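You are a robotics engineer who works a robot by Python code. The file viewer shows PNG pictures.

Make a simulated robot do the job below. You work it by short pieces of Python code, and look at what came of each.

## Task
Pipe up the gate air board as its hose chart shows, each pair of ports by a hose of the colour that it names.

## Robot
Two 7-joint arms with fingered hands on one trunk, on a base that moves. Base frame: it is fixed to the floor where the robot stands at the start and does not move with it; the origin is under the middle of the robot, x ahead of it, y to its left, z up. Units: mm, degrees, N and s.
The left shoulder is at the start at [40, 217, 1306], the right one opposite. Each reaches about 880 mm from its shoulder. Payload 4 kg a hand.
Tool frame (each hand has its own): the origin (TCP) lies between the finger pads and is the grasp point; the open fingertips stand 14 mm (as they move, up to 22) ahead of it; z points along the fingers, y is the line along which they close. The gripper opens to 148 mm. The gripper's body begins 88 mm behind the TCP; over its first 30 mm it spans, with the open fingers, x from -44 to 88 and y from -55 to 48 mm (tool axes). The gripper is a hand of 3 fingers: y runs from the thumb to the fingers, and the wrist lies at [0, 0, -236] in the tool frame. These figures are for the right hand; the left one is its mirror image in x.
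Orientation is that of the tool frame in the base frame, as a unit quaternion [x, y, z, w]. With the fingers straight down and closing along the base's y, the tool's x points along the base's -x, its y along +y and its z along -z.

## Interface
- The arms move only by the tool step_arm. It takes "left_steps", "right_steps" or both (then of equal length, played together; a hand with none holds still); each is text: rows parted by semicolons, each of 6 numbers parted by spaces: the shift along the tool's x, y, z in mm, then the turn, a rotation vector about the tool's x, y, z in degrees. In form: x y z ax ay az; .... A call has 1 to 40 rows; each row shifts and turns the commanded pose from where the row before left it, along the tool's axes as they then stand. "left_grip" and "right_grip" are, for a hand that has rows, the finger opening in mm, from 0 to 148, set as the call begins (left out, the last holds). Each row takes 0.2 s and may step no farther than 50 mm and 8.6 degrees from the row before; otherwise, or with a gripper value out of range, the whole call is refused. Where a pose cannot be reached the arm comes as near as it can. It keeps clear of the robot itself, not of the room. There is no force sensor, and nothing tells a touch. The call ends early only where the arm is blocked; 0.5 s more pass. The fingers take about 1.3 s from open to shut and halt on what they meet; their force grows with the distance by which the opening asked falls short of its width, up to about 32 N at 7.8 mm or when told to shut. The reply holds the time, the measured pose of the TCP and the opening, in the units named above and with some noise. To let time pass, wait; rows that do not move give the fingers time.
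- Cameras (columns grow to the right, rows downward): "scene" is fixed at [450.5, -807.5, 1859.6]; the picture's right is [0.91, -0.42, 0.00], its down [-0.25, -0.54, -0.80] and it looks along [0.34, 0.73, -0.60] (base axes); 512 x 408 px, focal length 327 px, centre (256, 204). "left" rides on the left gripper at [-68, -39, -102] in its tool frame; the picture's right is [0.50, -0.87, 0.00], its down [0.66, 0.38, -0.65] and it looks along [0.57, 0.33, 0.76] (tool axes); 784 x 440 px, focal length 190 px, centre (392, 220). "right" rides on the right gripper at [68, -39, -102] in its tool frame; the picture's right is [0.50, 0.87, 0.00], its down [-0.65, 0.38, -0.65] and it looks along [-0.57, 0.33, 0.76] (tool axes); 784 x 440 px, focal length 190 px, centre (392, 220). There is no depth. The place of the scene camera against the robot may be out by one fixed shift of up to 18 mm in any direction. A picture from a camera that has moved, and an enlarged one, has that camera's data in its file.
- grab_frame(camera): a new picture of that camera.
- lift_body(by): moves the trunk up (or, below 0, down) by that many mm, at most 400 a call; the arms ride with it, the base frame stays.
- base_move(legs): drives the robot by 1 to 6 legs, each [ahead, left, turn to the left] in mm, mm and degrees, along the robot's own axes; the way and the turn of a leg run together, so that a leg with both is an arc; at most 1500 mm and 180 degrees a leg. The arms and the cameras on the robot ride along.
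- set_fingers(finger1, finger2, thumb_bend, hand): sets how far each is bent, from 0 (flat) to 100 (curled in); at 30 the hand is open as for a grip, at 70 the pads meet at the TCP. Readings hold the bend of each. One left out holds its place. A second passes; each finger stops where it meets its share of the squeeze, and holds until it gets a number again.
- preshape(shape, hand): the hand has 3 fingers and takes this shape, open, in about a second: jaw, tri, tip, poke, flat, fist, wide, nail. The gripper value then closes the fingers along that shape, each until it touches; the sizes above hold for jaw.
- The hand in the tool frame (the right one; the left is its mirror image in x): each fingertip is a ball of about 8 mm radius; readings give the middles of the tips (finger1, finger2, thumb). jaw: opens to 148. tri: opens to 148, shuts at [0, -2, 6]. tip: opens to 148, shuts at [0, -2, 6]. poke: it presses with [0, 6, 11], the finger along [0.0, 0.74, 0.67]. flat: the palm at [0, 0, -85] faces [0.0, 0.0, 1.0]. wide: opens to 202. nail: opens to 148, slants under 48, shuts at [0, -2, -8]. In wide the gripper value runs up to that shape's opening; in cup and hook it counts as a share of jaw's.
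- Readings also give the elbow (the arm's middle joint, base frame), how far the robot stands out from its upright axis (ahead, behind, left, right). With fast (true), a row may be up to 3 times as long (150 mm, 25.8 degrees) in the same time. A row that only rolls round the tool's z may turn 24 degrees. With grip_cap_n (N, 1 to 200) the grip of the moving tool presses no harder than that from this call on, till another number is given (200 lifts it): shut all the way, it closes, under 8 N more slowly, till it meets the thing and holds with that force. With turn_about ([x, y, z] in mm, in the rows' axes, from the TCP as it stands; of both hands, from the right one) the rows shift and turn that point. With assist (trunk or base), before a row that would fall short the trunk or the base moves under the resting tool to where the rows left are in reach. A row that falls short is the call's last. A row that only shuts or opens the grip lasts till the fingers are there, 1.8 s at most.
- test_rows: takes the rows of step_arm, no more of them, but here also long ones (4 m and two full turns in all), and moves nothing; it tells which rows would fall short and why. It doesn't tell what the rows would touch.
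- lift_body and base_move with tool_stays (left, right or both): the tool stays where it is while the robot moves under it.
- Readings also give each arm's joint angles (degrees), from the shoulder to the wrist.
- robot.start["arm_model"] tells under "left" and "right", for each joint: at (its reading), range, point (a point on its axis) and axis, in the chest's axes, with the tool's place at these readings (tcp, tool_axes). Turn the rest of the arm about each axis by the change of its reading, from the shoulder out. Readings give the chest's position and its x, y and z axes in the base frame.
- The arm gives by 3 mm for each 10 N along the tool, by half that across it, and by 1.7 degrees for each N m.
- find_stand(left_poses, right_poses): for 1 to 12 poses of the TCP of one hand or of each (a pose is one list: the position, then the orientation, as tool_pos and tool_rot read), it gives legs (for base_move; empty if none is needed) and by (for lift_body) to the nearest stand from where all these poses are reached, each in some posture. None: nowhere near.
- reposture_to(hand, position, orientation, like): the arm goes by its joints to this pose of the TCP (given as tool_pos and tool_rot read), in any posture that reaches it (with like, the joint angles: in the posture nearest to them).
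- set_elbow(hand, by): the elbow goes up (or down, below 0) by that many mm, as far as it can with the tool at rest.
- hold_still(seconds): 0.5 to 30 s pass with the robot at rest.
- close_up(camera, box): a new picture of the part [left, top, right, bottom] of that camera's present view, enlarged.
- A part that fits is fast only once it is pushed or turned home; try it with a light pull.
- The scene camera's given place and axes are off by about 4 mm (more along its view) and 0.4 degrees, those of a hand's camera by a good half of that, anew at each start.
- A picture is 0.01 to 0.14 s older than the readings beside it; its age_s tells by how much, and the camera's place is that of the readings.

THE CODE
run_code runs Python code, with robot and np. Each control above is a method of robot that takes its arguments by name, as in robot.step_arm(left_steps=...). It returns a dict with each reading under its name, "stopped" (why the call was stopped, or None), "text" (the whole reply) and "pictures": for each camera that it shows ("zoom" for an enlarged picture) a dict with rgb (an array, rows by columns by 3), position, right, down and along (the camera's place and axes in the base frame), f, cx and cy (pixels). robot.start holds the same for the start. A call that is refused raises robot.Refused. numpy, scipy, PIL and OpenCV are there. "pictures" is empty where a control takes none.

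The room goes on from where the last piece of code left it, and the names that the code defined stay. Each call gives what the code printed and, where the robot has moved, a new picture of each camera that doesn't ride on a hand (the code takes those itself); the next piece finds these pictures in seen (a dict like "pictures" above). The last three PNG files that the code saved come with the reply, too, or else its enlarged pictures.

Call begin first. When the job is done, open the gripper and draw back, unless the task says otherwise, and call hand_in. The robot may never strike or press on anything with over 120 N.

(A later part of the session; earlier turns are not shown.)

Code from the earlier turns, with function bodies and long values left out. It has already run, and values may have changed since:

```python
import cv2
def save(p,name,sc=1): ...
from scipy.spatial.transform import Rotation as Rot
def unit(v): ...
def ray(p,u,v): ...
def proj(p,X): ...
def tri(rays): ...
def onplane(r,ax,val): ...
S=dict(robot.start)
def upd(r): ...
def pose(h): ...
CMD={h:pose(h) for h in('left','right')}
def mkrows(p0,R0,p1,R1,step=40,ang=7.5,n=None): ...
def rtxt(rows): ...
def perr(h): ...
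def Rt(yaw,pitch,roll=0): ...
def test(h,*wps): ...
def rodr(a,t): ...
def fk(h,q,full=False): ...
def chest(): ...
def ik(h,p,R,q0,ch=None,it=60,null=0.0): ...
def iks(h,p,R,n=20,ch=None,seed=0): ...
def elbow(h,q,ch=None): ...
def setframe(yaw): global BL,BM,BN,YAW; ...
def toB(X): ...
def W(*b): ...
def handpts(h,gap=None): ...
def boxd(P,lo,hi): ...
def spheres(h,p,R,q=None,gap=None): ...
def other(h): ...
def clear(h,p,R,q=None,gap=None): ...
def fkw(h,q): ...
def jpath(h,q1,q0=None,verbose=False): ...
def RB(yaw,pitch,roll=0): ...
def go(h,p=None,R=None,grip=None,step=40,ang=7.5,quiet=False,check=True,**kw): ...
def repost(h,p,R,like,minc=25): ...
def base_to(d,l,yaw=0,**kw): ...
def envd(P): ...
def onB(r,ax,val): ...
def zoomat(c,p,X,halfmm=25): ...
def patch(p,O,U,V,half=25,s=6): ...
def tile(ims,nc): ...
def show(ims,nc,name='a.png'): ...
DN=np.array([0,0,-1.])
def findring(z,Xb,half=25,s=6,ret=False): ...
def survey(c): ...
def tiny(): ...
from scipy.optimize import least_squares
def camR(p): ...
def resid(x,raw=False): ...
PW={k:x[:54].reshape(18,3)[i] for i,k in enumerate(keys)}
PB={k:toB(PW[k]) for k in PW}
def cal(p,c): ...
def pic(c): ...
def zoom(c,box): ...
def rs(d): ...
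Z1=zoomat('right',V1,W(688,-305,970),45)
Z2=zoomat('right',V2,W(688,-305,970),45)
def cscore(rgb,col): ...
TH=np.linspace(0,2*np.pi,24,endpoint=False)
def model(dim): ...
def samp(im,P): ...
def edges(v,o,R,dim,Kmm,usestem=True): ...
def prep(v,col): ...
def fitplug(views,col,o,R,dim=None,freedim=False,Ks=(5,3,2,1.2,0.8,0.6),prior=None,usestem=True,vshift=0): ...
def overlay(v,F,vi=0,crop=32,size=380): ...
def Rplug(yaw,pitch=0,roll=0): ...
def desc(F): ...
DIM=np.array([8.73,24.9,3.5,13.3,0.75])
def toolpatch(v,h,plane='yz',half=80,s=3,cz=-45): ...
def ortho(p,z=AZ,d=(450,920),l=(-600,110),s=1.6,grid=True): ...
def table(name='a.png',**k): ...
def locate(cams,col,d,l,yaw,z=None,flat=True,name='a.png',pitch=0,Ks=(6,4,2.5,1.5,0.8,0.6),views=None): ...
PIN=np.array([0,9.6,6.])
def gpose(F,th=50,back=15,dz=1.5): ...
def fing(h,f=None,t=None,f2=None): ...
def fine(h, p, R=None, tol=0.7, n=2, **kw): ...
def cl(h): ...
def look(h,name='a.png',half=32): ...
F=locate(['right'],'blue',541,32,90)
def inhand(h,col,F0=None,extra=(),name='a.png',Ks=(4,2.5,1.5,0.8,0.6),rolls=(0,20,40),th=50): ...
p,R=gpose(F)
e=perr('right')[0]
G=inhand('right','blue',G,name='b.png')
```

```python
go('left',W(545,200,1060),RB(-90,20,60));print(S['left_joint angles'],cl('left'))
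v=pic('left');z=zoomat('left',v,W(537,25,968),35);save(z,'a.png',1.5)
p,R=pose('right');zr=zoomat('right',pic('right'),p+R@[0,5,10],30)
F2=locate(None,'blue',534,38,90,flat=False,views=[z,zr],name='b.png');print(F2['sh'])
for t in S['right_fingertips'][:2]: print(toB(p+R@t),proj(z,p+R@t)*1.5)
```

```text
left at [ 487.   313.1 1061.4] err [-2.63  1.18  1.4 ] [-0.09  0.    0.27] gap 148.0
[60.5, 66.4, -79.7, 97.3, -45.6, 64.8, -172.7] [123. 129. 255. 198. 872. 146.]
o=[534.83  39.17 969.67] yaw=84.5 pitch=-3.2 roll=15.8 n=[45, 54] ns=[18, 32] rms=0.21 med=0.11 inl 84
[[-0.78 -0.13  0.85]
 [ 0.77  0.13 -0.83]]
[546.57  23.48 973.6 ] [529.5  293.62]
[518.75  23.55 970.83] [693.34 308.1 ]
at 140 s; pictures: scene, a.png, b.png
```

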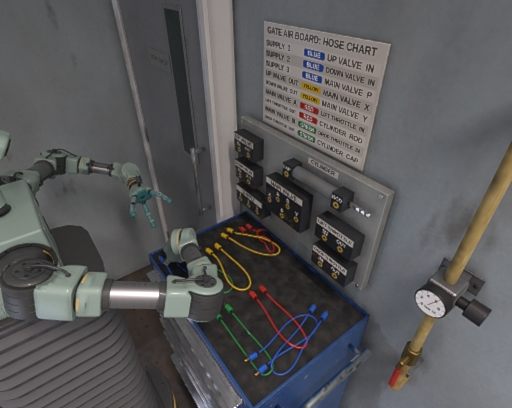

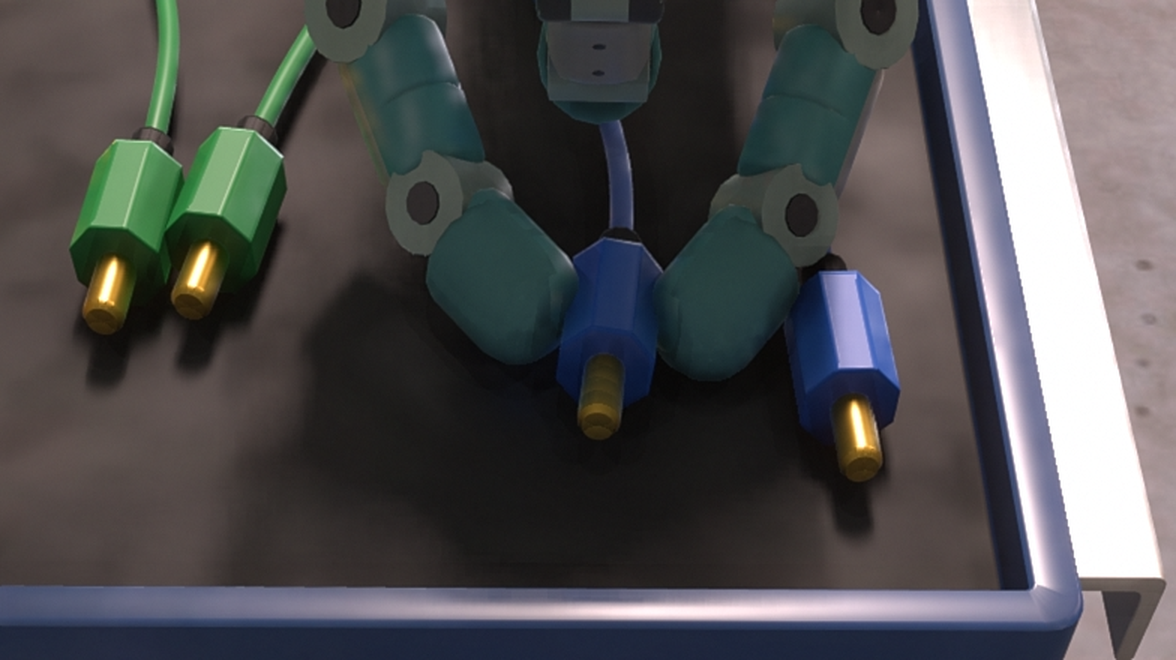

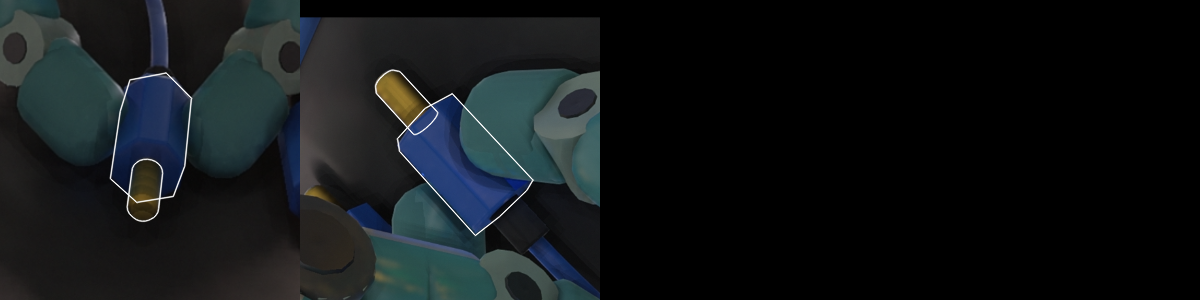

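```python
NS=8
def model(dim):
    Rh,Lb,rs,Ls,ch=dim;h=(np.arange(8)+0.5)*np.pi/4
    body=np.array([[x,Rh*np.cos(t),Rh*np.sin(t)] for x in(0,-Lb) for t in h])
    stem=np.array([[x,r*np.cos(t),r*np.sin(t)] for x,r in((0,rs),(Ls-ch*1.5,rs),(Ls,rs-ch)) for t in TH])
    boot=np.array([[x,r*np.cos(t),r*np.sin(t)] for x,r in((-Lb,4.8),(-Lb-12,4.8),(-Lb-30,6)) for t in TH])
    return body,stem,boot
def fitplug(views,col,o,R,dim=None,freedim=False,Ks=(5,3,2,1.2,0.8,0.6),prior=None,usestem=True,vshift=0):
    dim=DIM.copy() if dim is None else np.array(dim,float);views=[v if 'sc' in v else prep(v,col) for v in views];o=np.array(o,float);nv=len(views);sh=np.zeros((nv,3))
    for K in Ks:
        E=[edges(v,o+sh[i],R,dim,K,usestem) for i,v in enumerate(views)]
        if sum(len(e) for e in E)<12: return None
        allp0=np.vstack(model(dim)[:2])
        def f(x):
            o2=o+x[:3];R2=R@Rot.from_rotvec(x[3:6]/20).as_matrix();allp=np.vstack(model(dim+x[6:11])[:2]) if freedim else allp0;rr=[];s2=sh+x[11:].reshape(-1,3) if vshift else sh
            for vi,(v,e) in enumerate(zip(views,E)):
                if not len(e): continue
                u=proj(v,o2+s2[vi]+allp@R2.T);ofs=(e[:,0]*16).astype(int);t=e[:,3:4]
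                P=u[ofs+e[:,1].astype(int)]*(1-t)+u[ofs+e[:,2].astype(int)]*t
                rr.append(((P-e[:,4:6])*e[:,6:8]).sum(1)/e[:,8])
            rr.append(x[:11]*0.03*np.array([1,1,1,1,1,1,1,1,1,1,1.])*(4 if K>2 else 1))
            if vshift: rr.append(s2.ravel()*vshift)
            if prior: rr.append(prior(o2,R2))
            return np.concatenate(rr)
        s=least_squares(f,np.zeros(11+(3*nv if vshift else 0)),loss='soft_l1',f_scale=max(0.08,K/8),max_nfev=15)
        o=o+s.x[:3];R=R@Rot.from_rotvec(s.x[3:6]/20).as_matrix()
        if vshift: sh=sh+s.x[11:].reshape(-1,3)
        if freedim: dim=dim+s.x[6:11]
    n=sum(len(e) for e in E);r=s.fun[:n]
    return dict(o=o,R=R,dim=dim,n=[len(e) for e in E],ns=[int(e[:,0].sum()) for e in E],rms=float(np.sqrt(np.mean(r**2))),med=float(np.median(np.abs(r))),E=E,sh=sh,inl=int((np.abs(r)<0.15).sum()))
def desc(F):
    e=Rot.from_matrix(BM.T@F['R']).as_euler('ZYX',degrees=True)
    return f"o={toB(F['o'])} yaw={e[0]:.1f} pitch={e[1]:.1f} roll={(e[2]+22.5)%45-22.5:.1f} n={F['n']} ns={F['ns']} rms={F['rms']:.2f} med={F['med']:.2f}"
for b in [(713,-290,965.5),(673,-290,965.5)]:
    F=fitplug([Z1,Z2],'red',W(b),Rplug(90),freedim=True,vshift=0.3,Ks=(3,2,1,0.8,0.6,0.6));print(desc(F),F['dim'],F['sh'][0])
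    for Zv in (Z1,Z2):
        print('   ',desc(fitplug([Zv],'red',F['o'],F['R'],dim=F['dim'],Ks=(1,0.6))))
F=fitplug([z,zr],'blue',F2['o'],Rplug(85),freedim=True,vshift=0.2,Ks=(3,2,1,0.8,0.6,0.6));print(desc(F),F['dim'],F['sh'][0])
show([overlay(z,F,0),overlay(zr,F,1)],2)
```

```text
o=[ 713.06 -291.05  966.33] yaw=89.6 pitch=0.2 roll=1.3 n=[95, 88] ns=[29, 24] rms=0.05 med=0.03 [ 8.71 24.1   3.45 13.58  0.61] [-0.02 -0.05  0.46]
    o=[ 713.01 -291.21  967.06] yaw=89.6 pitch=0.8 roll=1.2 n=[95] ns=[29] rms=0.05 med=0.03
    o=[ 713.11 -290.97  965.82] yaw=89.6 pitch=0.1 roll=0.4 n=[88] ns=[24] rms=0.03 med=0.02
o=[ 673.11 -290.38  965.87] yaw=89.1 pitch=1.5 roll=-0.1 n=[94, 85] ns=[29, 23] rms=0.07 med=0.04 [ 8.78 24.16  3.52 13.91  0.54] [-0.08 -0.02  0.38]
    o=[ 673.08 -290.52  966.6 ] yaw=89.2 pitch=2.1 roll=0.4 n=[94] ns=[29] rms=0.07 med=0.04
    o=[ 673.23 -290.04  965.07] yaw=89.1 pitch=1.1 roll=0.5 n=[86] ns=[24] rms=0.05 med=0.02
o=[534.93  38.41 969.77] yaw=84.7 pitch=-2.8 roll=-7.9 n=[43, 54] ns=[17, 32] rms=0.09 med=0.04 [ 8.79 24.23  3.33 13.53  0.36] [-0.93 -0.35  0.43]
at 140 s; pictures: a.png
```

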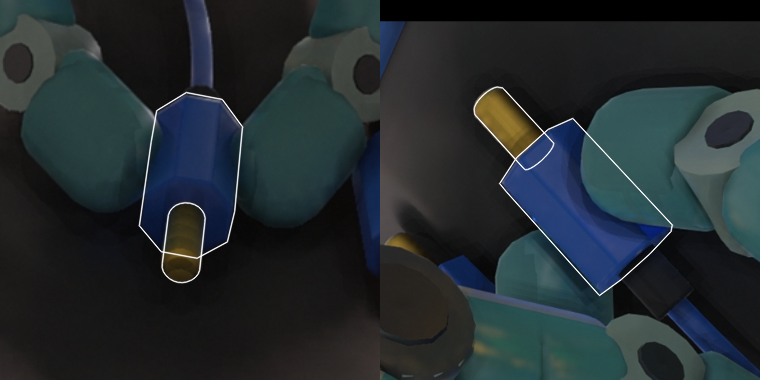

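```python
DIM=np.array([8.72,24.1,3.48,13.8,0.6]);AZ=966.;TZ=958.
p,R=pose('right');G=dict(ot=R.T@(F['o']+F['sh'][1]-p),Rt=R.T@F['R'])
G=inhand('right','blue',G,rolls=(0,),name=None)
go('right',CMD['right'][0]+[0,0,40],step=10)
G=inhand('right','blue',G,rolls=(0,),name='a.png');print(S['right_fingertips'])
go('left',W(600,230,1200),RB(-60,25,30))
go('right',W(600,-30,1110),RB(45,50),step=20,ang=5)
G=inhand('right','blue',G,rolls=(0,),name='b.png');print(S['right_fingertips'])
```

```text
inhand th=51.9 side=2.4 back=18.7 x=-2.2 pinch above axis=0.2 ot=[-1.37 -5.07 17.79] n=[55] ns=[32] inl=46 med=0.05
right at [ 520.   137.2 1018.9] err [ 0.64 -0.13 -0.41] [-0.09  0.18  0.2 ] gap 35.4
inhand th=53.4 side=2.8 back=18.5 x=-4.0 pinch above axis=1.1 ot=[-3.07 -4.71 18.03] n=[54] ns=[32] inl=42 med=0.08
[[9.8, 3.3, 4.9], [-18.0, 5.7, 6.6], [0.0, 28.2, -37.8]]
left at [ 536.9  355.  1201.6] err [-0.04  2.02  1.6 ] [-0.33 -0.1   0.1 ] gap 148.0
right at [ 593.1   98.3 1110.3] err [ 0.56 -0.7   0.3 ] [-0.13  0.19  0.33] gap 35.3
inhand th=52.8 side=2.8 back=18.5 x=-4.3 pinch above axis=0.8 ot=[-3.34 -4.77 17.96] n=[32] ns=[13] inl=30 med=0.03
[[9.8, 3.3, 4.9], [-18.0, 5.7, 6.6], [0.0, 28.2, -37.8]]
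at 146 s; pictures: scene, a.png, b.png
```

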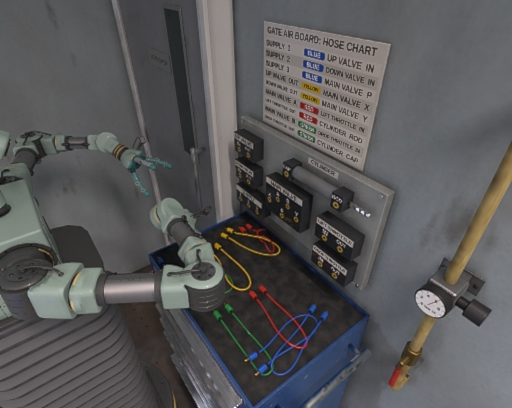

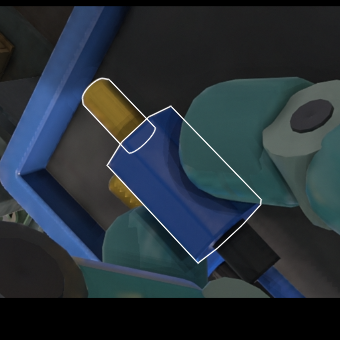

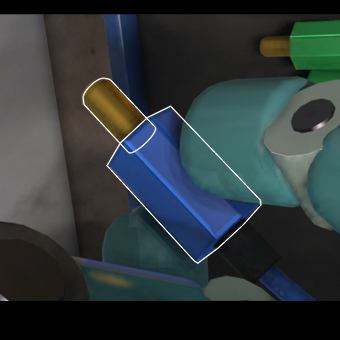

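```python
def align(a,b):
    v=np.cross(a,b);s=np.linalg.norm(v)
    return np.eye(3) if s<1e-9 else rodr(v/s,np.arctan2(s,a@b))
def portpose(G,port,gap,roll=0):
    a=G['Rt'][:,0];th=np.degrees(np.arctan2(-a[1],a[2]));R=RB(0,th) if th>0 else RB(180,180+th);R=rodr(BN,np.radians(roll))@align(R@a,BN)@R
    return PW[port]-gap*BN-R@G['ot'],R
def ring3(z,Xb,s=10,half=16,search=4.5,mask=None):
    im=patch(z,W(Xb),-BL,DN,half,s);f=cv2.GaussianBlur(im.astype(np.float32),(0,0),1.2)
    y=(np.minimum(f[...,0],f[...,1]*1.3)-f[...,2]);R0=9.5*s;n=int(R0+15);g=np.hypot(*np.mgrid[-n:n+1,-n:n+1])
    k=((g<R0-3)&(g>R0-15)).astype(np.float32);k/=k.sum();k2=((g>R0+3)&(g<R0+15)).astype(np.float32);k2/=k2.sum()
    sc=cv2.filter2D(np.clip(y,0,80),-1,k-k2,borderType=cv2.BORDER_CONSTANT);gg=np.hypot(*(np.mgrid[:2*half*s,:2*half*s]-half*s));sc[gg>search*s]=-99
    iy,ix=np.unravel_index(sc.argmax(),sc.shape);c=np.array([ix,iy],float);th=np.linspace(0,2*np.pi,120,endpoint=False);rr=np.arange(R0-14,R0+14,0.5)
    px=(c[0]+np.cos(th)[:,None]*rr).astype(np.float32);py=(c[1]+np.sin(th)[:,None]*rr).astype(np.float32)
    v=cv2.remap(y,px,py,cv2.INTER_LINEAR);br=cv2.remap(f.max(-1)-f.min(-1),px,py,cv2.INTER_LINEAR)
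    hi=v[:,:6].mean(1);lo=v[:,-6:].mean(1);mid=(hi+lo)/2;j=np.clip((v<mid[:,None]).argmax(1),1,None);ii=np.arange(len(th))
    r=rr[j-1]+0.5*(v[ii,j-1]-mid)/(v[ii,j-1]-v[ii,j]+1e-9);ok=(hi-lo>25)&(hi>25)&(br[:,-6:].mean(1)<30)&(np.abs(r-R0)<11)
    P=c+np.c_[np.cos(th),np.sin(th)]*r[:,None]
    for it in range(5):
        if ok.sum()<35: return None
        A=np.c_[2*P[ok],np.ones(ok.sum())];sol=np.linalg.lstsq(A,(P[ok]**2).sum(1),rcond=None)[0];c=sol[:2];R=np.sqrt(sol[2]+c@c)
        res=np.abs(np.linalg.norm(P-c,axis=1)-R);rms=np.sqrt((res[ok]**2).mean());ok&=res<max(0.8,2.2*rms)
    if rms>1.5 or abs(R/s-9.5)>0.5: return None
    a=(c+0.5)/s-half
    return dict(X=np.array(Xb)+[0,-a[0],-a[1]],R=R/s,n=int(ok.sum()),rms=rms/s)
USED={}
def register(c,target,v=None,maxn=5,verbose=True):
    # returns the shift to add to the camera's position so that the rings land on the map
    v=pic(c) if v is None else v;rows=[];rhs=[];info=[]
    ks=sorted([k for k in PB if k not in USED],key=lambda k:np.linalg.norm(PB[k]-PB[target])+0.5*np.linalg.norm(PW[k]-v['position']))
    for k in ks[:maxn+4]:
        d=unit(PW[k]-v['position'])
        if d@BN<0.28: continue
        z=zoomat(c,v,PW[k],17)
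        f=None if z is None else ring3(z,PB[k])
        if f is None: continue
        X=W(f['X']);d=unit(X-v['position']);L=np.linalg.norm(X-v['position']);M=np.eye(3)-np.outer(d,d)
        sg=0.05+0.0006*L*(1 if k==target else 2)+(0.1 if f['n']<70 else 0)
        rows.append(M/sg);rhs.append(M@(PW[k]-X)/sg)
        sg=L*(0.004 if f['n']>90 else 0.012);X3=v['position']+(X-v['position'])*9.5/f['R']
        rows.append(d[None]/sg);rhs.append([d@(PW[k]-X3)/sg]);info.append((k,(f['X']-PB[k])[1:].round(2),round(f['R'],3),f['n']))
        if len(info)>=maxn: break
    rows.append(np.eye(3)/1.2);rhs.append(np.zeros(3))
    t=np.linalg.lstsq(np.vstack(rows),np.concatenate(rhs),rcond=None)[0]
    if verbose: print(c,'shift',toB(t),[(a,list(b),c_,n) for a,b,c_,n in info] if verbose>1 else [a for a,*_ in info])
    return t,info
p,R=portpose(G,'S3',90);go('right',p,R,step=20,ang=5)
print(test('left',(W(690,90,1130),RB(-45,10,40))).split('\n')[0],clear('left',W(690,90,1130),RB(-45,10,40)).round())
p,R=portpose(G,'S3',45);go('right',p,R,step=15)
G=inhand('right','blue',G,rolls=(0,),name='a.png')
t,_=register('right','S3',verbose=2);save(pic('right'),'b.png');print(S['right_joint angles'],cl('right'))
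```

```text
right at [ 747.9   69.2 1115.3] err [ 0.33 -0.21 -0.11] [-0.27  0.33  0.  ] gap 35.1
every row is in reach [ 87. 110. 115.  59. 724.  82.]
right at [ 792.    78.9 1114.1] err [ 0.47 -0.13 -1.31] [-0.27  0.33  0.  ] gap 35.3
inhand th=54.5 side=3.1 back=18.6 x=-4.2 pinch above axis=1.1 ot=[-3.23 -5.09 17.86] n=[51] ns=[28] inl=48 med=0.07
right shift [ 1.41 -0.14  1.01] [('S3', [np.float64(1.6), np.float64(-2.94)], np.float64(9.771), 91), ('S2', [np.float64(2.31), np.float64(-2.85)], np.float64(9.714), 120), ('DO', [np.float64(2.18), np.float64(-1.44)], np.float64(9.693), 120), ('S1', [np.float64(3.09), np.float64(-2.82)], np.float64(9.662), 113), ('DI', [np.float64(2.93), np.float64(-1.38)], np.float64(9.684), 119)]
[89.4, 23.2, -89.0, 86.2, -149.3, 86.8, 39.6] [136. 159.  25.  66. 395. 225.]
at 151 s; pictures: scene, a.png, b.png
```

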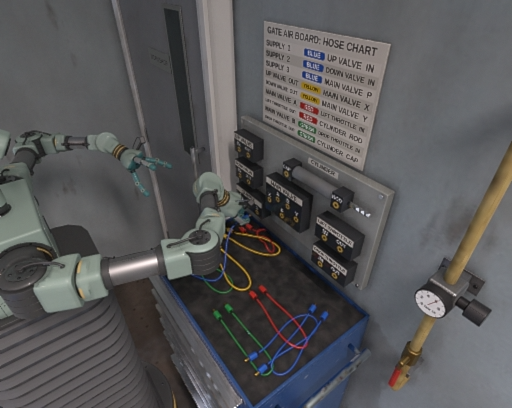

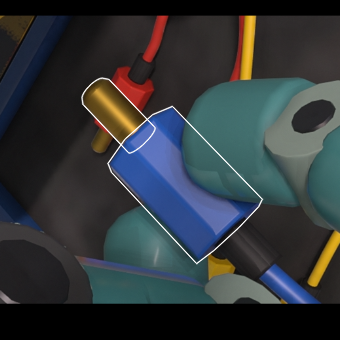

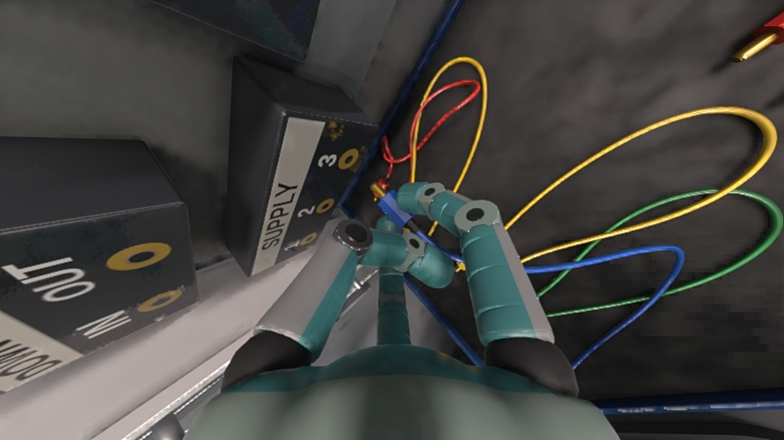

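```python
go('left',W(690,90,1130),RB(-45,10,40));print(S['left_joint angles'])
def shifted(v,t): v=dict(v);v['position']=v['position']+t;return v
def measure(h,col,G,port,cams=(),name='a.png',Ks=(2,1.2,0.8,0.6)):
    p,R=pose(h);views=[];ts=[]
    for c in (h,)+tuple(cams):
        v=pic(c);t=register(c,port,v)[0] if c!='scene' else np.zeros(3);ts.append(t)
        z=zoomat(c,v,p+R@G['ot'],27);views.append(shifted(z,t))
    o=p+R@G['ot']+ts[0];R0=R@G['Rt']
    F=fitplug(views,col,o,R0,Ks=Ks,vshift=1.5 if len(views)>1 else 0,prior=lambda o2,R2:np.r_[(o2-o)*0.1,(R2[:,0]-R0[:,0])*3])
    if len(views)>1:
        for vv in views:
            F1=fitplug([vv],col,F['o'],F['R'],Ks=(1,0.6))
            if F1: print('    single',vv['cam'],toB(F1['o']+DIM[3]*F1['R'][:,0]-PW[port]),F1['n'])
    F['ot']=R.T@(F['o']-ts[0]-p);F['Rt']=R.T@F['R'];F['t']=ts[0];F['views']=views;a=toB(F['R'][:,0]);at=F['Rt'][:,0]
    F['tip']=toB(F['o']+DIM[3]*F['R'][:,0]-PW[port])
    print(f"tip-port {F['tip']} yaw {np.degrees(a[1]):.1f} up {np.degrees(a[2]):.1f} th {np.degrees(np.arctan2(-at[1],at[2])):.1f} ot {F['ot']} n {F['n']} ns {F['ns']} med {F['med']:.2f}")
    if name: show([overlay(v,F,i,size=340) for i,v in enumerate(views)],len(views),name)
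    return F
G=measure('right','blue',G,'S3',cams=('left',),name=None)
def servo(h,G,port,gap,step=10):
    p,R=portpose(G,port,gap);pm,Rm=pose(h);pc,Rc=CMD[h]
    Rn=R@Rm.T@Rc;pn=p-G.get('t',0)-(pm-pc)
    return go(h,pn,Rn,step=step,quiet=True)
servo('right',G,'S3',19)
G=measure('right','blue',G,'S3',cams=('left',))
```

```text
left at [ 654.5  237.4 1130.6] err [-0.29  1.93  0.6 ] [-0.24  0.1   0.01] gap 148.0
[49.2, 49.1, -60.1, 115.1, -156.0, 24.8, -10.7]
right shift [0.89 0.05 0.45] ['S3', 'S2', 'DO', 'S1', 'DI']
left shift [ 2.3  -0.3  -2.05] ['S3', 'S2', 'S1', 'X']
    single right [-28.96  -1.33  -0.03] [53]
    single left [-25.6   -7.07  -1.88] [43]
tip-port [-29.02  -1.7    0.42] yaw -1.1 up 2.7 th 55.6 ot [-2.39 -5.86 18.07] n [55, 42] ns [30, 27] med 0.07
right shift [0.11 0.14 0.69] ['S3', 'S2', 'DO']
left shift [ 1.93 -0.17 -1.86] ['S3', 'S2', 'S1', 'X', 'P']
    single right [-5.8  -0.79  1.15] [54]
    single left [-9.35  5.14  3.09] [30]
tip-port [-5.44 -0.3   0.57] yaw -0.6 up 0.8 th 56.6 ot [-1.84 -5.74 19.44] n [54, 32] ns [33, 18] med 0.07
at 154 s; pictures: scene, a.png
```

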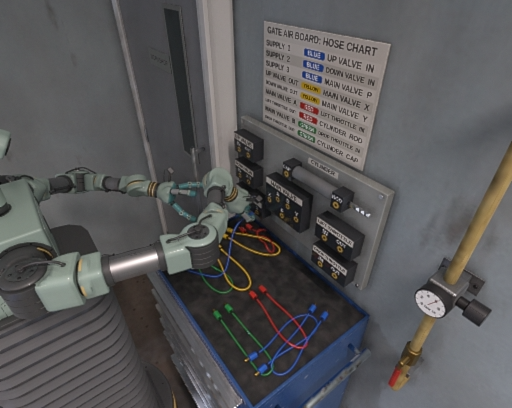

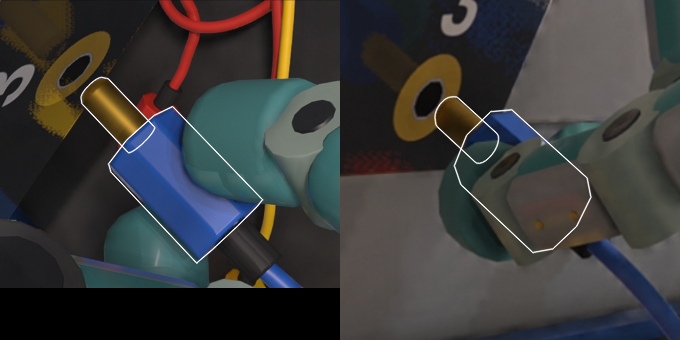

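```python
servo('right',G,'S3',16)
G=measure('right','blue',G,'S3',cams=('left',),name=None)
e0=toB(perr('right')[0])
def push(h,d,step=2,lat=(0,0)):
    go(h,CMD[h][0]+d*BN+lat[0]*BL+[0,0,lat[1]],step=step,quiet=True,check=False);print('push',d,'err',toB(perr(h)[0]),'tips',S[h+'_fingertips'][:2])
print(e0)
push('right',8,lat=(-G['tip'][1]*0.7,-G['tip'][2]*0.7))
G=measure('right','blue',G,'S3',cams=('left',))
```

```text
right shift [0.74 0.49 0.02] ['S3', 'DO']
left shift [ 2.07 -0.12 -2.  ] ['S3', 'S2', 'S1']
    single right [-2.84  0.54  1.39] [44]
    single left [-4.14  3.29  1.32] [31]
tip-port [-2.64  1.18  0.46] yaw -0.5 up -0.2 th 56.2 ot [-1.82 -5.4  16.44] n [50, 31] ns [26, 17] med 0.09
[ 1.03  0.88 -1.01]
push 8 err [ 0.36 -0.31  0.11] tips [[10.3, 5.0, 5.4], [-16.1, 6.1, 7.1]]
right shift [0.8  1.39 0.85] ['DO']
left shift [ 2.72 -0.47 -2.16] ['S3', 'S2', 'S1']
    single right [ 3.52 -2.12  3.83] [30]
    single left [ 3.68 -0.34 -0.47] [17]
tip-port [3.25 0.34 0.  ] yaw 0.2 up -0.8 th 55.7 ot [-2.05 -3.11 17.23] n [37, 17] ns [15, 4] med 0.09
at 157 s; pictures: scene, a.png
```

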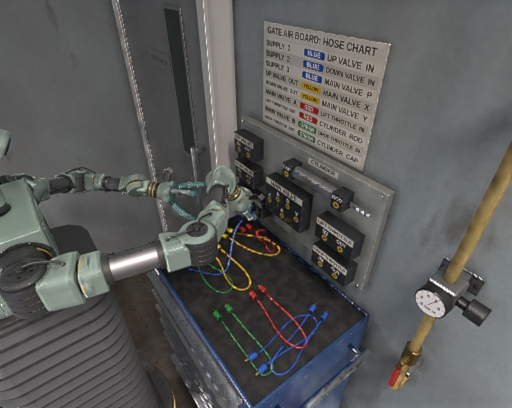

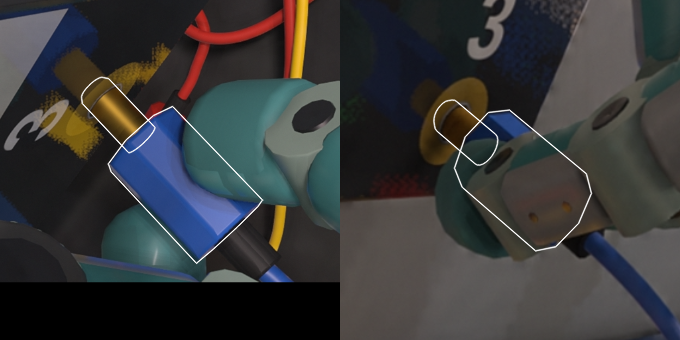

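```python
def gapnow(h,col,G,port,name=None):
    # plug body fitted with its axis held on the port's axis
    v=pic(h);p,R=pose(h);z=shifted(zoomat(h,v,p+R@G['ot'],27),G.get('t',0));o=p+R@G['ot']+G.get('t',0)
    F=fitplug([z],col,o,R@G['Rt'],Ks=(3,2,1,0.6),usestem=False,prior=lambda o2,R2:np.r_[(toB(o2-PW[port])[1:])*0.5,toB(R2[:,0])[1:]*3])
    if F is None: print('no fit');return z,None
    a=toB(F['R'][:,0]);print('  front-port',toB(F['o']-PW[port]),'yaw/up',np.degrees(a[1:]),'ot',R.T@(F['o']-G.get('t',0)-p),F['n'])
    if name: show([overlay(z,F,size=340)],1,name)
    return z,F
ims=[]
for d in (5,5,2,2):
    push('right',d);z,F=gapnow('right','blue',G,'S3');ims.append(overlay(z,F,size=300))
    zl=zoomat('left',pic('left'),PW['S3']);ims.append(overlay(shifted(zl,W(2.3,-0.3,-2)),F,size=300))
show(ims[0::2]+ims[1::2],4)
```

```text
push 5 err [-0.61  0.76 -0.09] tips [[10.3, 6.6, 6.1], [-17.0, 7.0, 7.0]]
  front-port [-5.76  1.54  0.08] yaw/up [-0.26 -0.73] ot [-2.11 -3.82 17.59] [21]
push 5 err [-2.07  1.52  0.51] tips [[9.5, 8.3, 4.7], [-17.5, 7.7, 7.5]]
  front-port [-5.63  0.77  0.16] yaw/up [-0.94  0.84] ot [-0.86 -0.58 16.09] [18]
push 2 err [-3.95  0.67  0.21] tips [[9.0, 9.3, 5.2], [-17.5, 7.7, 7.5]]
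  front-port [-3.72  1.58  0.52] yaw/up [-1.78  1.29] ot [-2.4  -2.6  16.58] [18]
push 2 err [-2.51  0.94  0.91] tips [[9.5, 9.6, 4.6], [-17.5, 7.7, 7.5]]
no fit
Traceback (most recent call last):
  File "code38", line 11, in <module>
    push('right',d);z,F=gapnow('right','blue',G,'S3');ims.append(overlay(z,F,size=300))
                                                                 ~~~~~~~^^^^^^^^^^^^^^
  File "code21", line 68, in overlay
    im=np.ascontiguousarray(np.asarray(v['rgb']).astype(np.uint8)).copy();o=F['o']+F['sh'][vi] if 'sh' in F else F['o']
                                                                                                  ^^^^^^^^^
TypeError: argument of type 'NoneType' is not iterable
at 160 s; pictures: scene, 559_zoom.png, 561_zoom.png, 564_zoom.png
```

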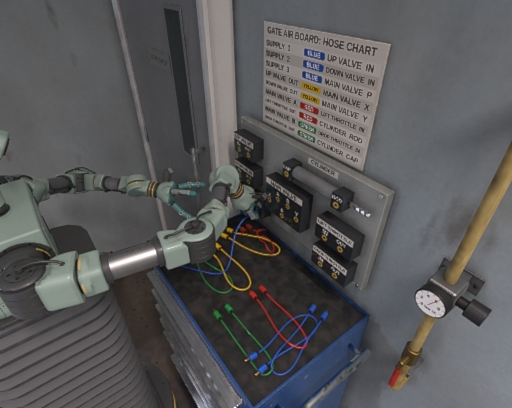

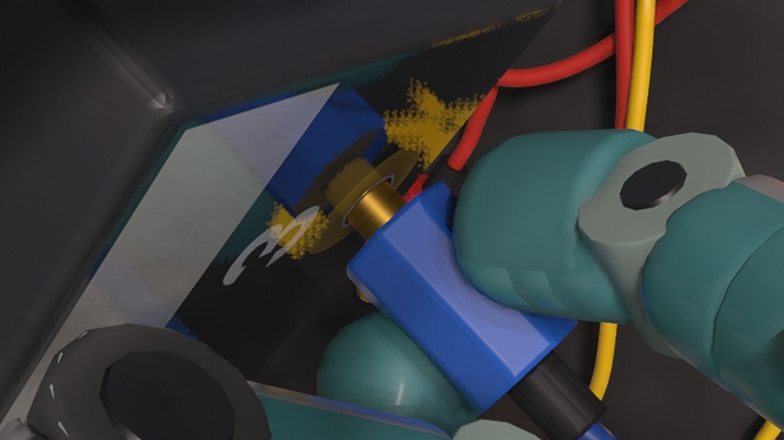

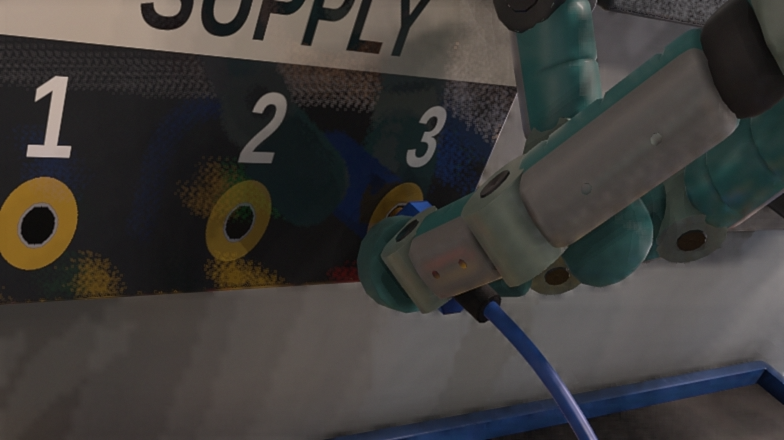

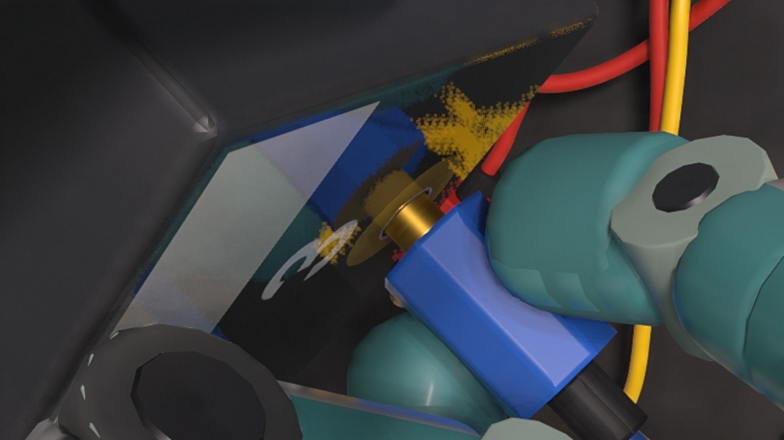

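```python
def zp(c,port,name=None,half=22):
    z=zoomat(c,pic(c),PW[port]-10*BN,half)
    if name: save(z,name)
    return z
print(S['right_bend'],S['right_finger_gap'],cl('right'))
upd(robot.hold_still(seconds=0.5));print(toB(perr('right')[0]),toB(perr('right')[1]))
z1=zp('right','S3')
push('right',3);print(toB(perr('right')[1]));z2=zp('right','S3')
show([z1['rgb'],z2['rgb']],2)
```

```text
[68.0, 63.0, 100.0] 32.9 [139. 162. -10.  15. 419. 121.]
[-2.41  0.92  0.91] [-0.03  0.38 -0.  ]
push 3 err [-3.99 -0.52  1.21] tips [[9.5, 9.6, 4.6], [-17.5, 7.7, 7.5]]
[-0.07  0.48 -0.11]
at 161 s; pictures: scene, a.png
```

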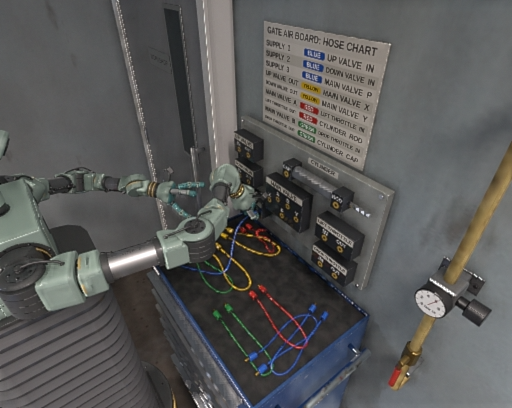

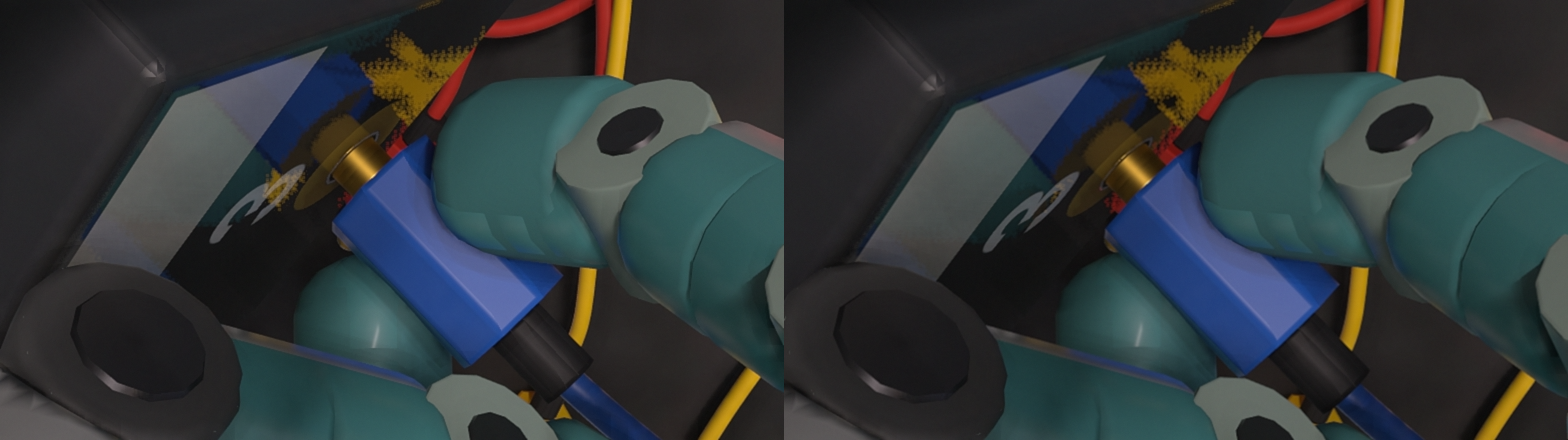

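```python
ims=[]
for i in range(3):
    push('right',2);print(toB(pose('right')[0]));ims.append(zp('right','S3')['rgb'][40:400,180:660])
    if toB(perr('right')[0])[0]<-7: break
show(ims,3)
```

```text
push 2 err [-4.79  0.76  0.01] tips [[9.5, 9.6, 4.6], [-17.5, 7.7, 7.5]]
[ 840.18  -90.97 1115.9 ]
push 2 err [-6.57  0.81 -0.09] tips [[9.5, 9.6, 4.6], [-17.5, 7.7, 7.5]]
[ 840.4   -90.91 1115.8 ]
push 2 err [-8.11  0.1   1.71] tips [[8.7, 10.4, 5.6], [-17.5, 7.7, 7.5]]
[ 840.86  -91.63 1117.6 ]
at 163 s; pictures: scene, a.png
```

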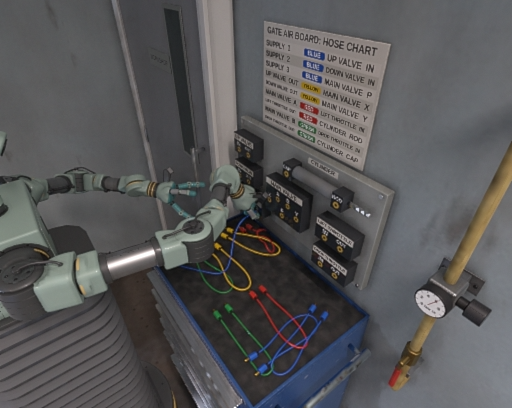

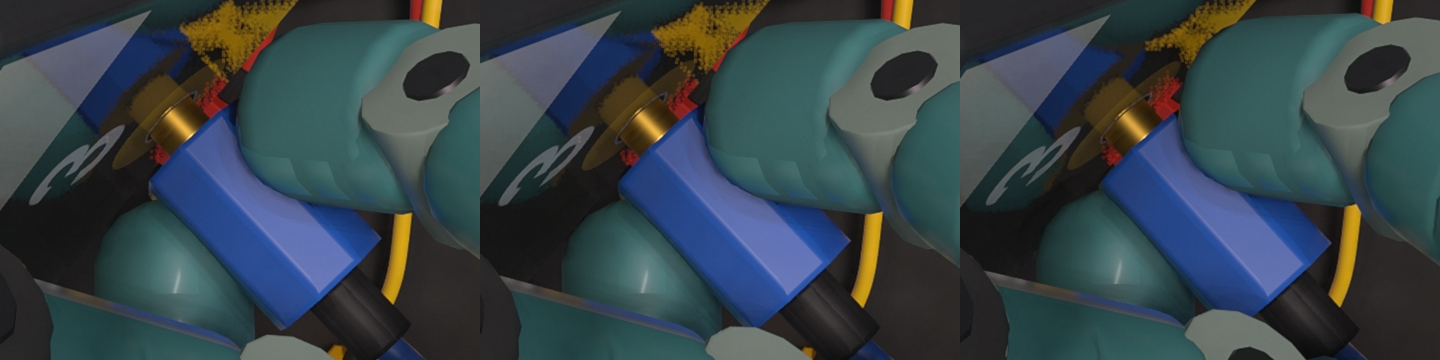

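```python
ims=[]
for d in (-8,-4,-3,-3):
    push('right',d,step=4);print(toB(pose('right')[0]));ims.append(zp('right','S3')['rgb'][40:400,180:660])
show(ims,2)
```

```text
push -8 err [-2.07  0.52 -0.79] tips [[10.0, 6.5, 4.8], [-17.1, 4.5, 7.9]]
[ 838.9  -91.2 1115.1]
push -4 err [ 2.2   0.36 -0.89] tips [[10.0, 6.5, 4.8], [-17.1, 4.5, 7.9]]
[ 839.17  -91.36 1115.  ]
push -3 err [ 2.83 -0.65  0.41] tips [[9.5, 5.1, 4.7], [-17.1, 3.9, 7.1]]
[ 836.8   -92.38 1116.3 ]
push -3 err [ 1.76 -1.5  -0.69] tips [[9.5, 5.1, 4.7], [-17.1, 3.9, 7.1]]
[ 832.73  -93.23 1115.2 ]
at 167 s; pictures: scene, a.png
```

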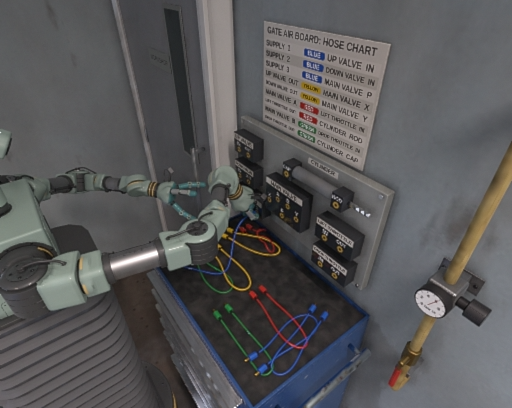

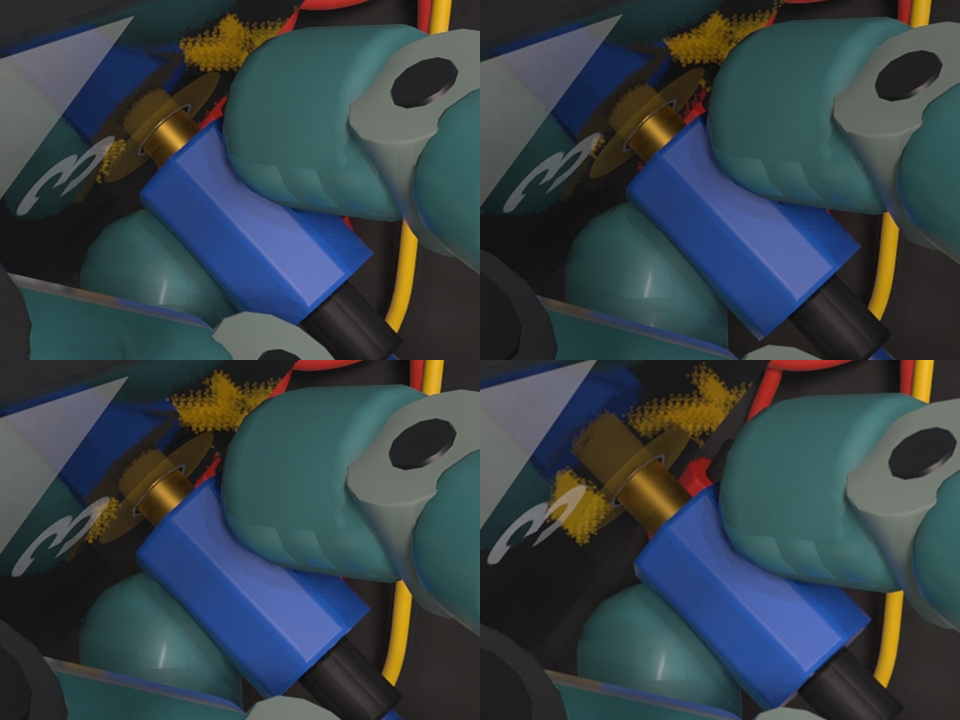

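```python
push('right',7,step=3,lat=(1,0));print(toB(pose('right')[0]));ims=[zp('right','S3',half=26)['rgb']]
push('right',-1)
fing('right',60);ims.append(zp('right','S3',half=26)['rgb'])
show(ims,2)
```

```text
push 7 err [-1.97 -0.66  0.91] tips [[9.8, 7.7, 6.0], [-17.3, 5.7, 7.1]]
[ 836.    -91.38 1116.8 ]
push -1 err [-0.76 -0.6   0.71] tips [[9.8, 7.7, 6.0], [-17.3, 5.7, 7.1]]
fingers [60.0, 60.0, 100.0] [[23.4, 14.0, 5.6], [-23.1, 12.8, 6.6], [-0.5, 29.0, -40.1]]
at 169 s; pictures: scene, a.png
```

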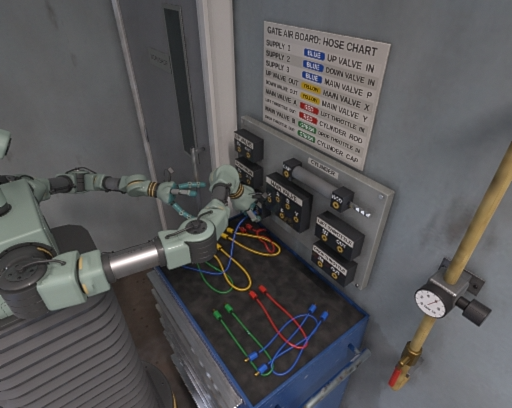

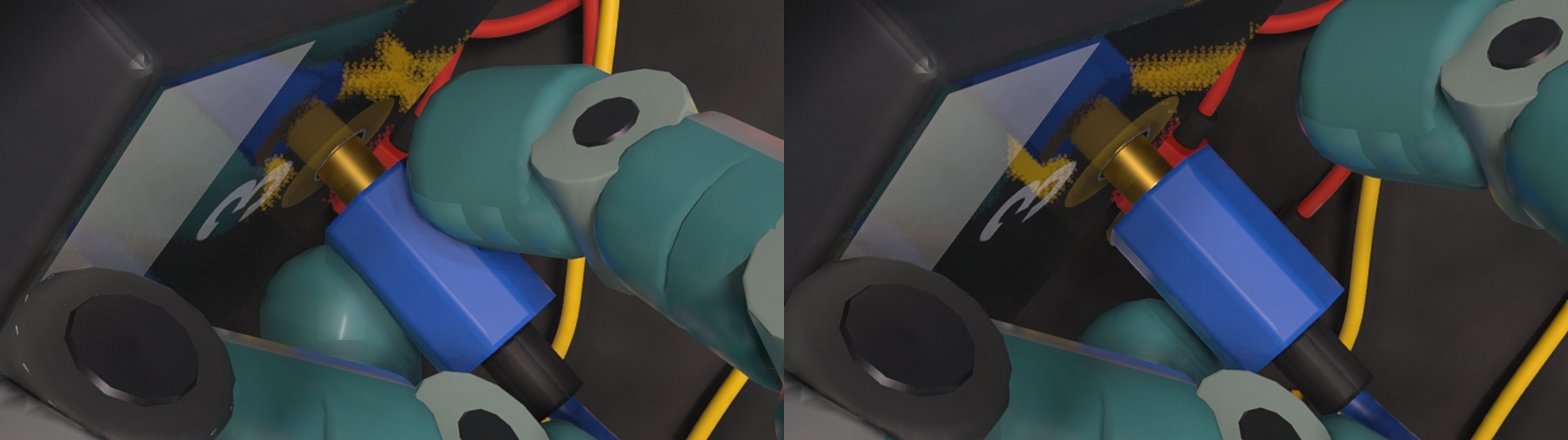

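```python
def portfit(c,col,port,gap,name=None,t=None,v=None,Ks=(3,2,1,0.6),verbose=True):
    v=pic(c) if v is None else v
    if t is None: t=register(c,port,v,verbose=False)[0] if c!='scene' else np.zeros(3)
    z=prep(shifted(zoomat(c,v,PW[port]-(gap+10)*BN,27),t),col)
    Fs=[fitplug([z],col,PW[port]-gap*BN,Rplug(0,0,r),Ks=Ks,usestem=False,prior=lambda o2,R2:np.r_[(toB(o2-PW[port])[1:])*0.7,toB(R2[:,0])[1:]*4]) for r in(0,22)]
    Fs=[F for F in Fs if F]
    if not Fs:
        print('no fit');return dict(im=cv2.resize(z['rgb'],(534,300)),gap=None,t=t)
    F=max(Fs,key=lambda F:F['inl']);a=toB(F['R'][:,0]);F['gap']=-toB(F['o']-PW[port])[0];F['t']=t;F['im']=overlay(z,F,size=300)
    if verbose: print(port,c,'front-port',toB(F['o']-PW[port]),'yaw/up',np.degrees(a[1:]),'n',F['n'],'inl',F['inl'],'t',toB(t))
    if name: show([F['im']],1,name)
    return F
PIN2=np.array([0,5.5,6.])
R=RB(0,48);p=PW['S3']-(7+34)*BN-R@PIN2
go('right',CMD['right'][0]-18*BN,step=10);go('right',p,R,step=5)
F=portfit('right','blue','S3',7);ims=[F['im']]
p=PW['S3']-(F['gap']+33.5)*BN-R@PIN2-F['t'];go('right',p-perr('right')[0],R)
fing('right',80);ims.append(zp('right','S3',half=30)['rgb'])
show(ims,2)
```

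```text
right at [ 819.    85.  1115.1] err [-0.43 -1.5  -0.79] [-0.1  -0.05 -0.11] gap 37.1
right at [ 810.2   87.8 1113.3] err [1.43 0.84 1.17] [-0.19  0.31  0.29] gap 37.2
S3 right front-port [-6.45  0.29 -0.09] yaw/up [-2.23  1.72] n [52] inl 49 t [0.15 0.59 0.61]
right at [ 809.5   84.4 1110.5] err [ 1.15 -1.33  0.16] [-0.19  0.31  0.29] gap 37.2
fingers [72.0, 72.0, 100.0] [[8.1, 1.4, -0.7], [-7.9, 1.4, 0.4], [-0.1, 28.0, -39.7]]
at 174 s; pictures: scene, a.png
```

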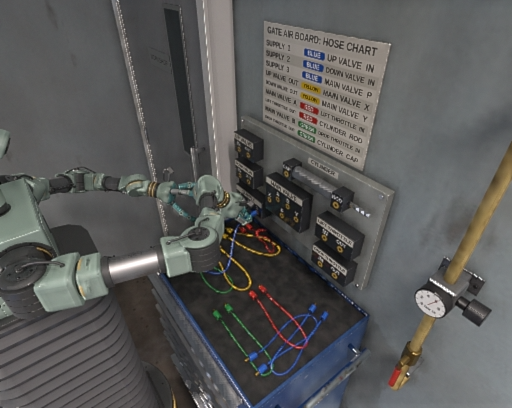

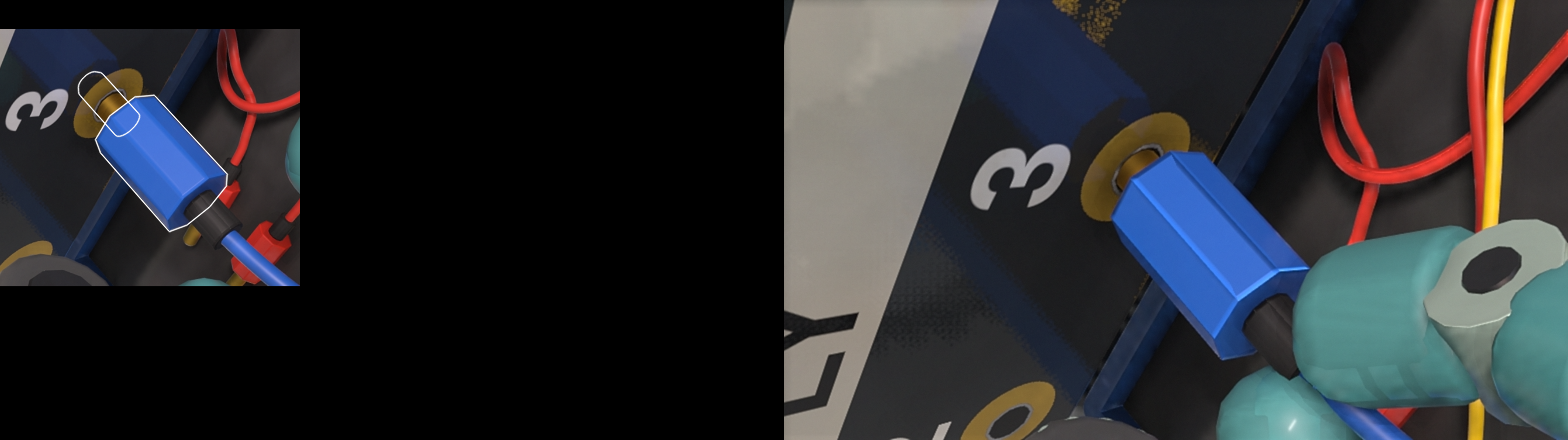

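```python
ims=[zoomat('left',pic('left'),PW['S3']-30*BN,25)['rgb']]
fing('right',62)
fing('right',67)
ims+=[zoomat('left',pic('left'),PW['S3']-30*BN,25)['rgb']]
F=portfit('right','blue','S3',6);ims+=[zp('right','S3',half=30)['rgb']]
show(ims,2)
```

```text
fingers [62.0, 62.0, 100.0] [[20.0, 10.9, 5.5], [-18.8, 11.3, 6.2], [0.6, 28.7, -39.2]] 
fingers [67.0, 67.0, 100.0] [[12.3, 7.8, 6.1], [-12.2, 7.4, 5.4], [-0.2, 28.1, -38.5]] 
S3 right front-port [-6.37 -0.04 -0.34] yaw/up [-0.71  3.91] n [51] inl 50 t [1.73 1.47 1.29]
at 176 s; pictures: scene, a.png
```

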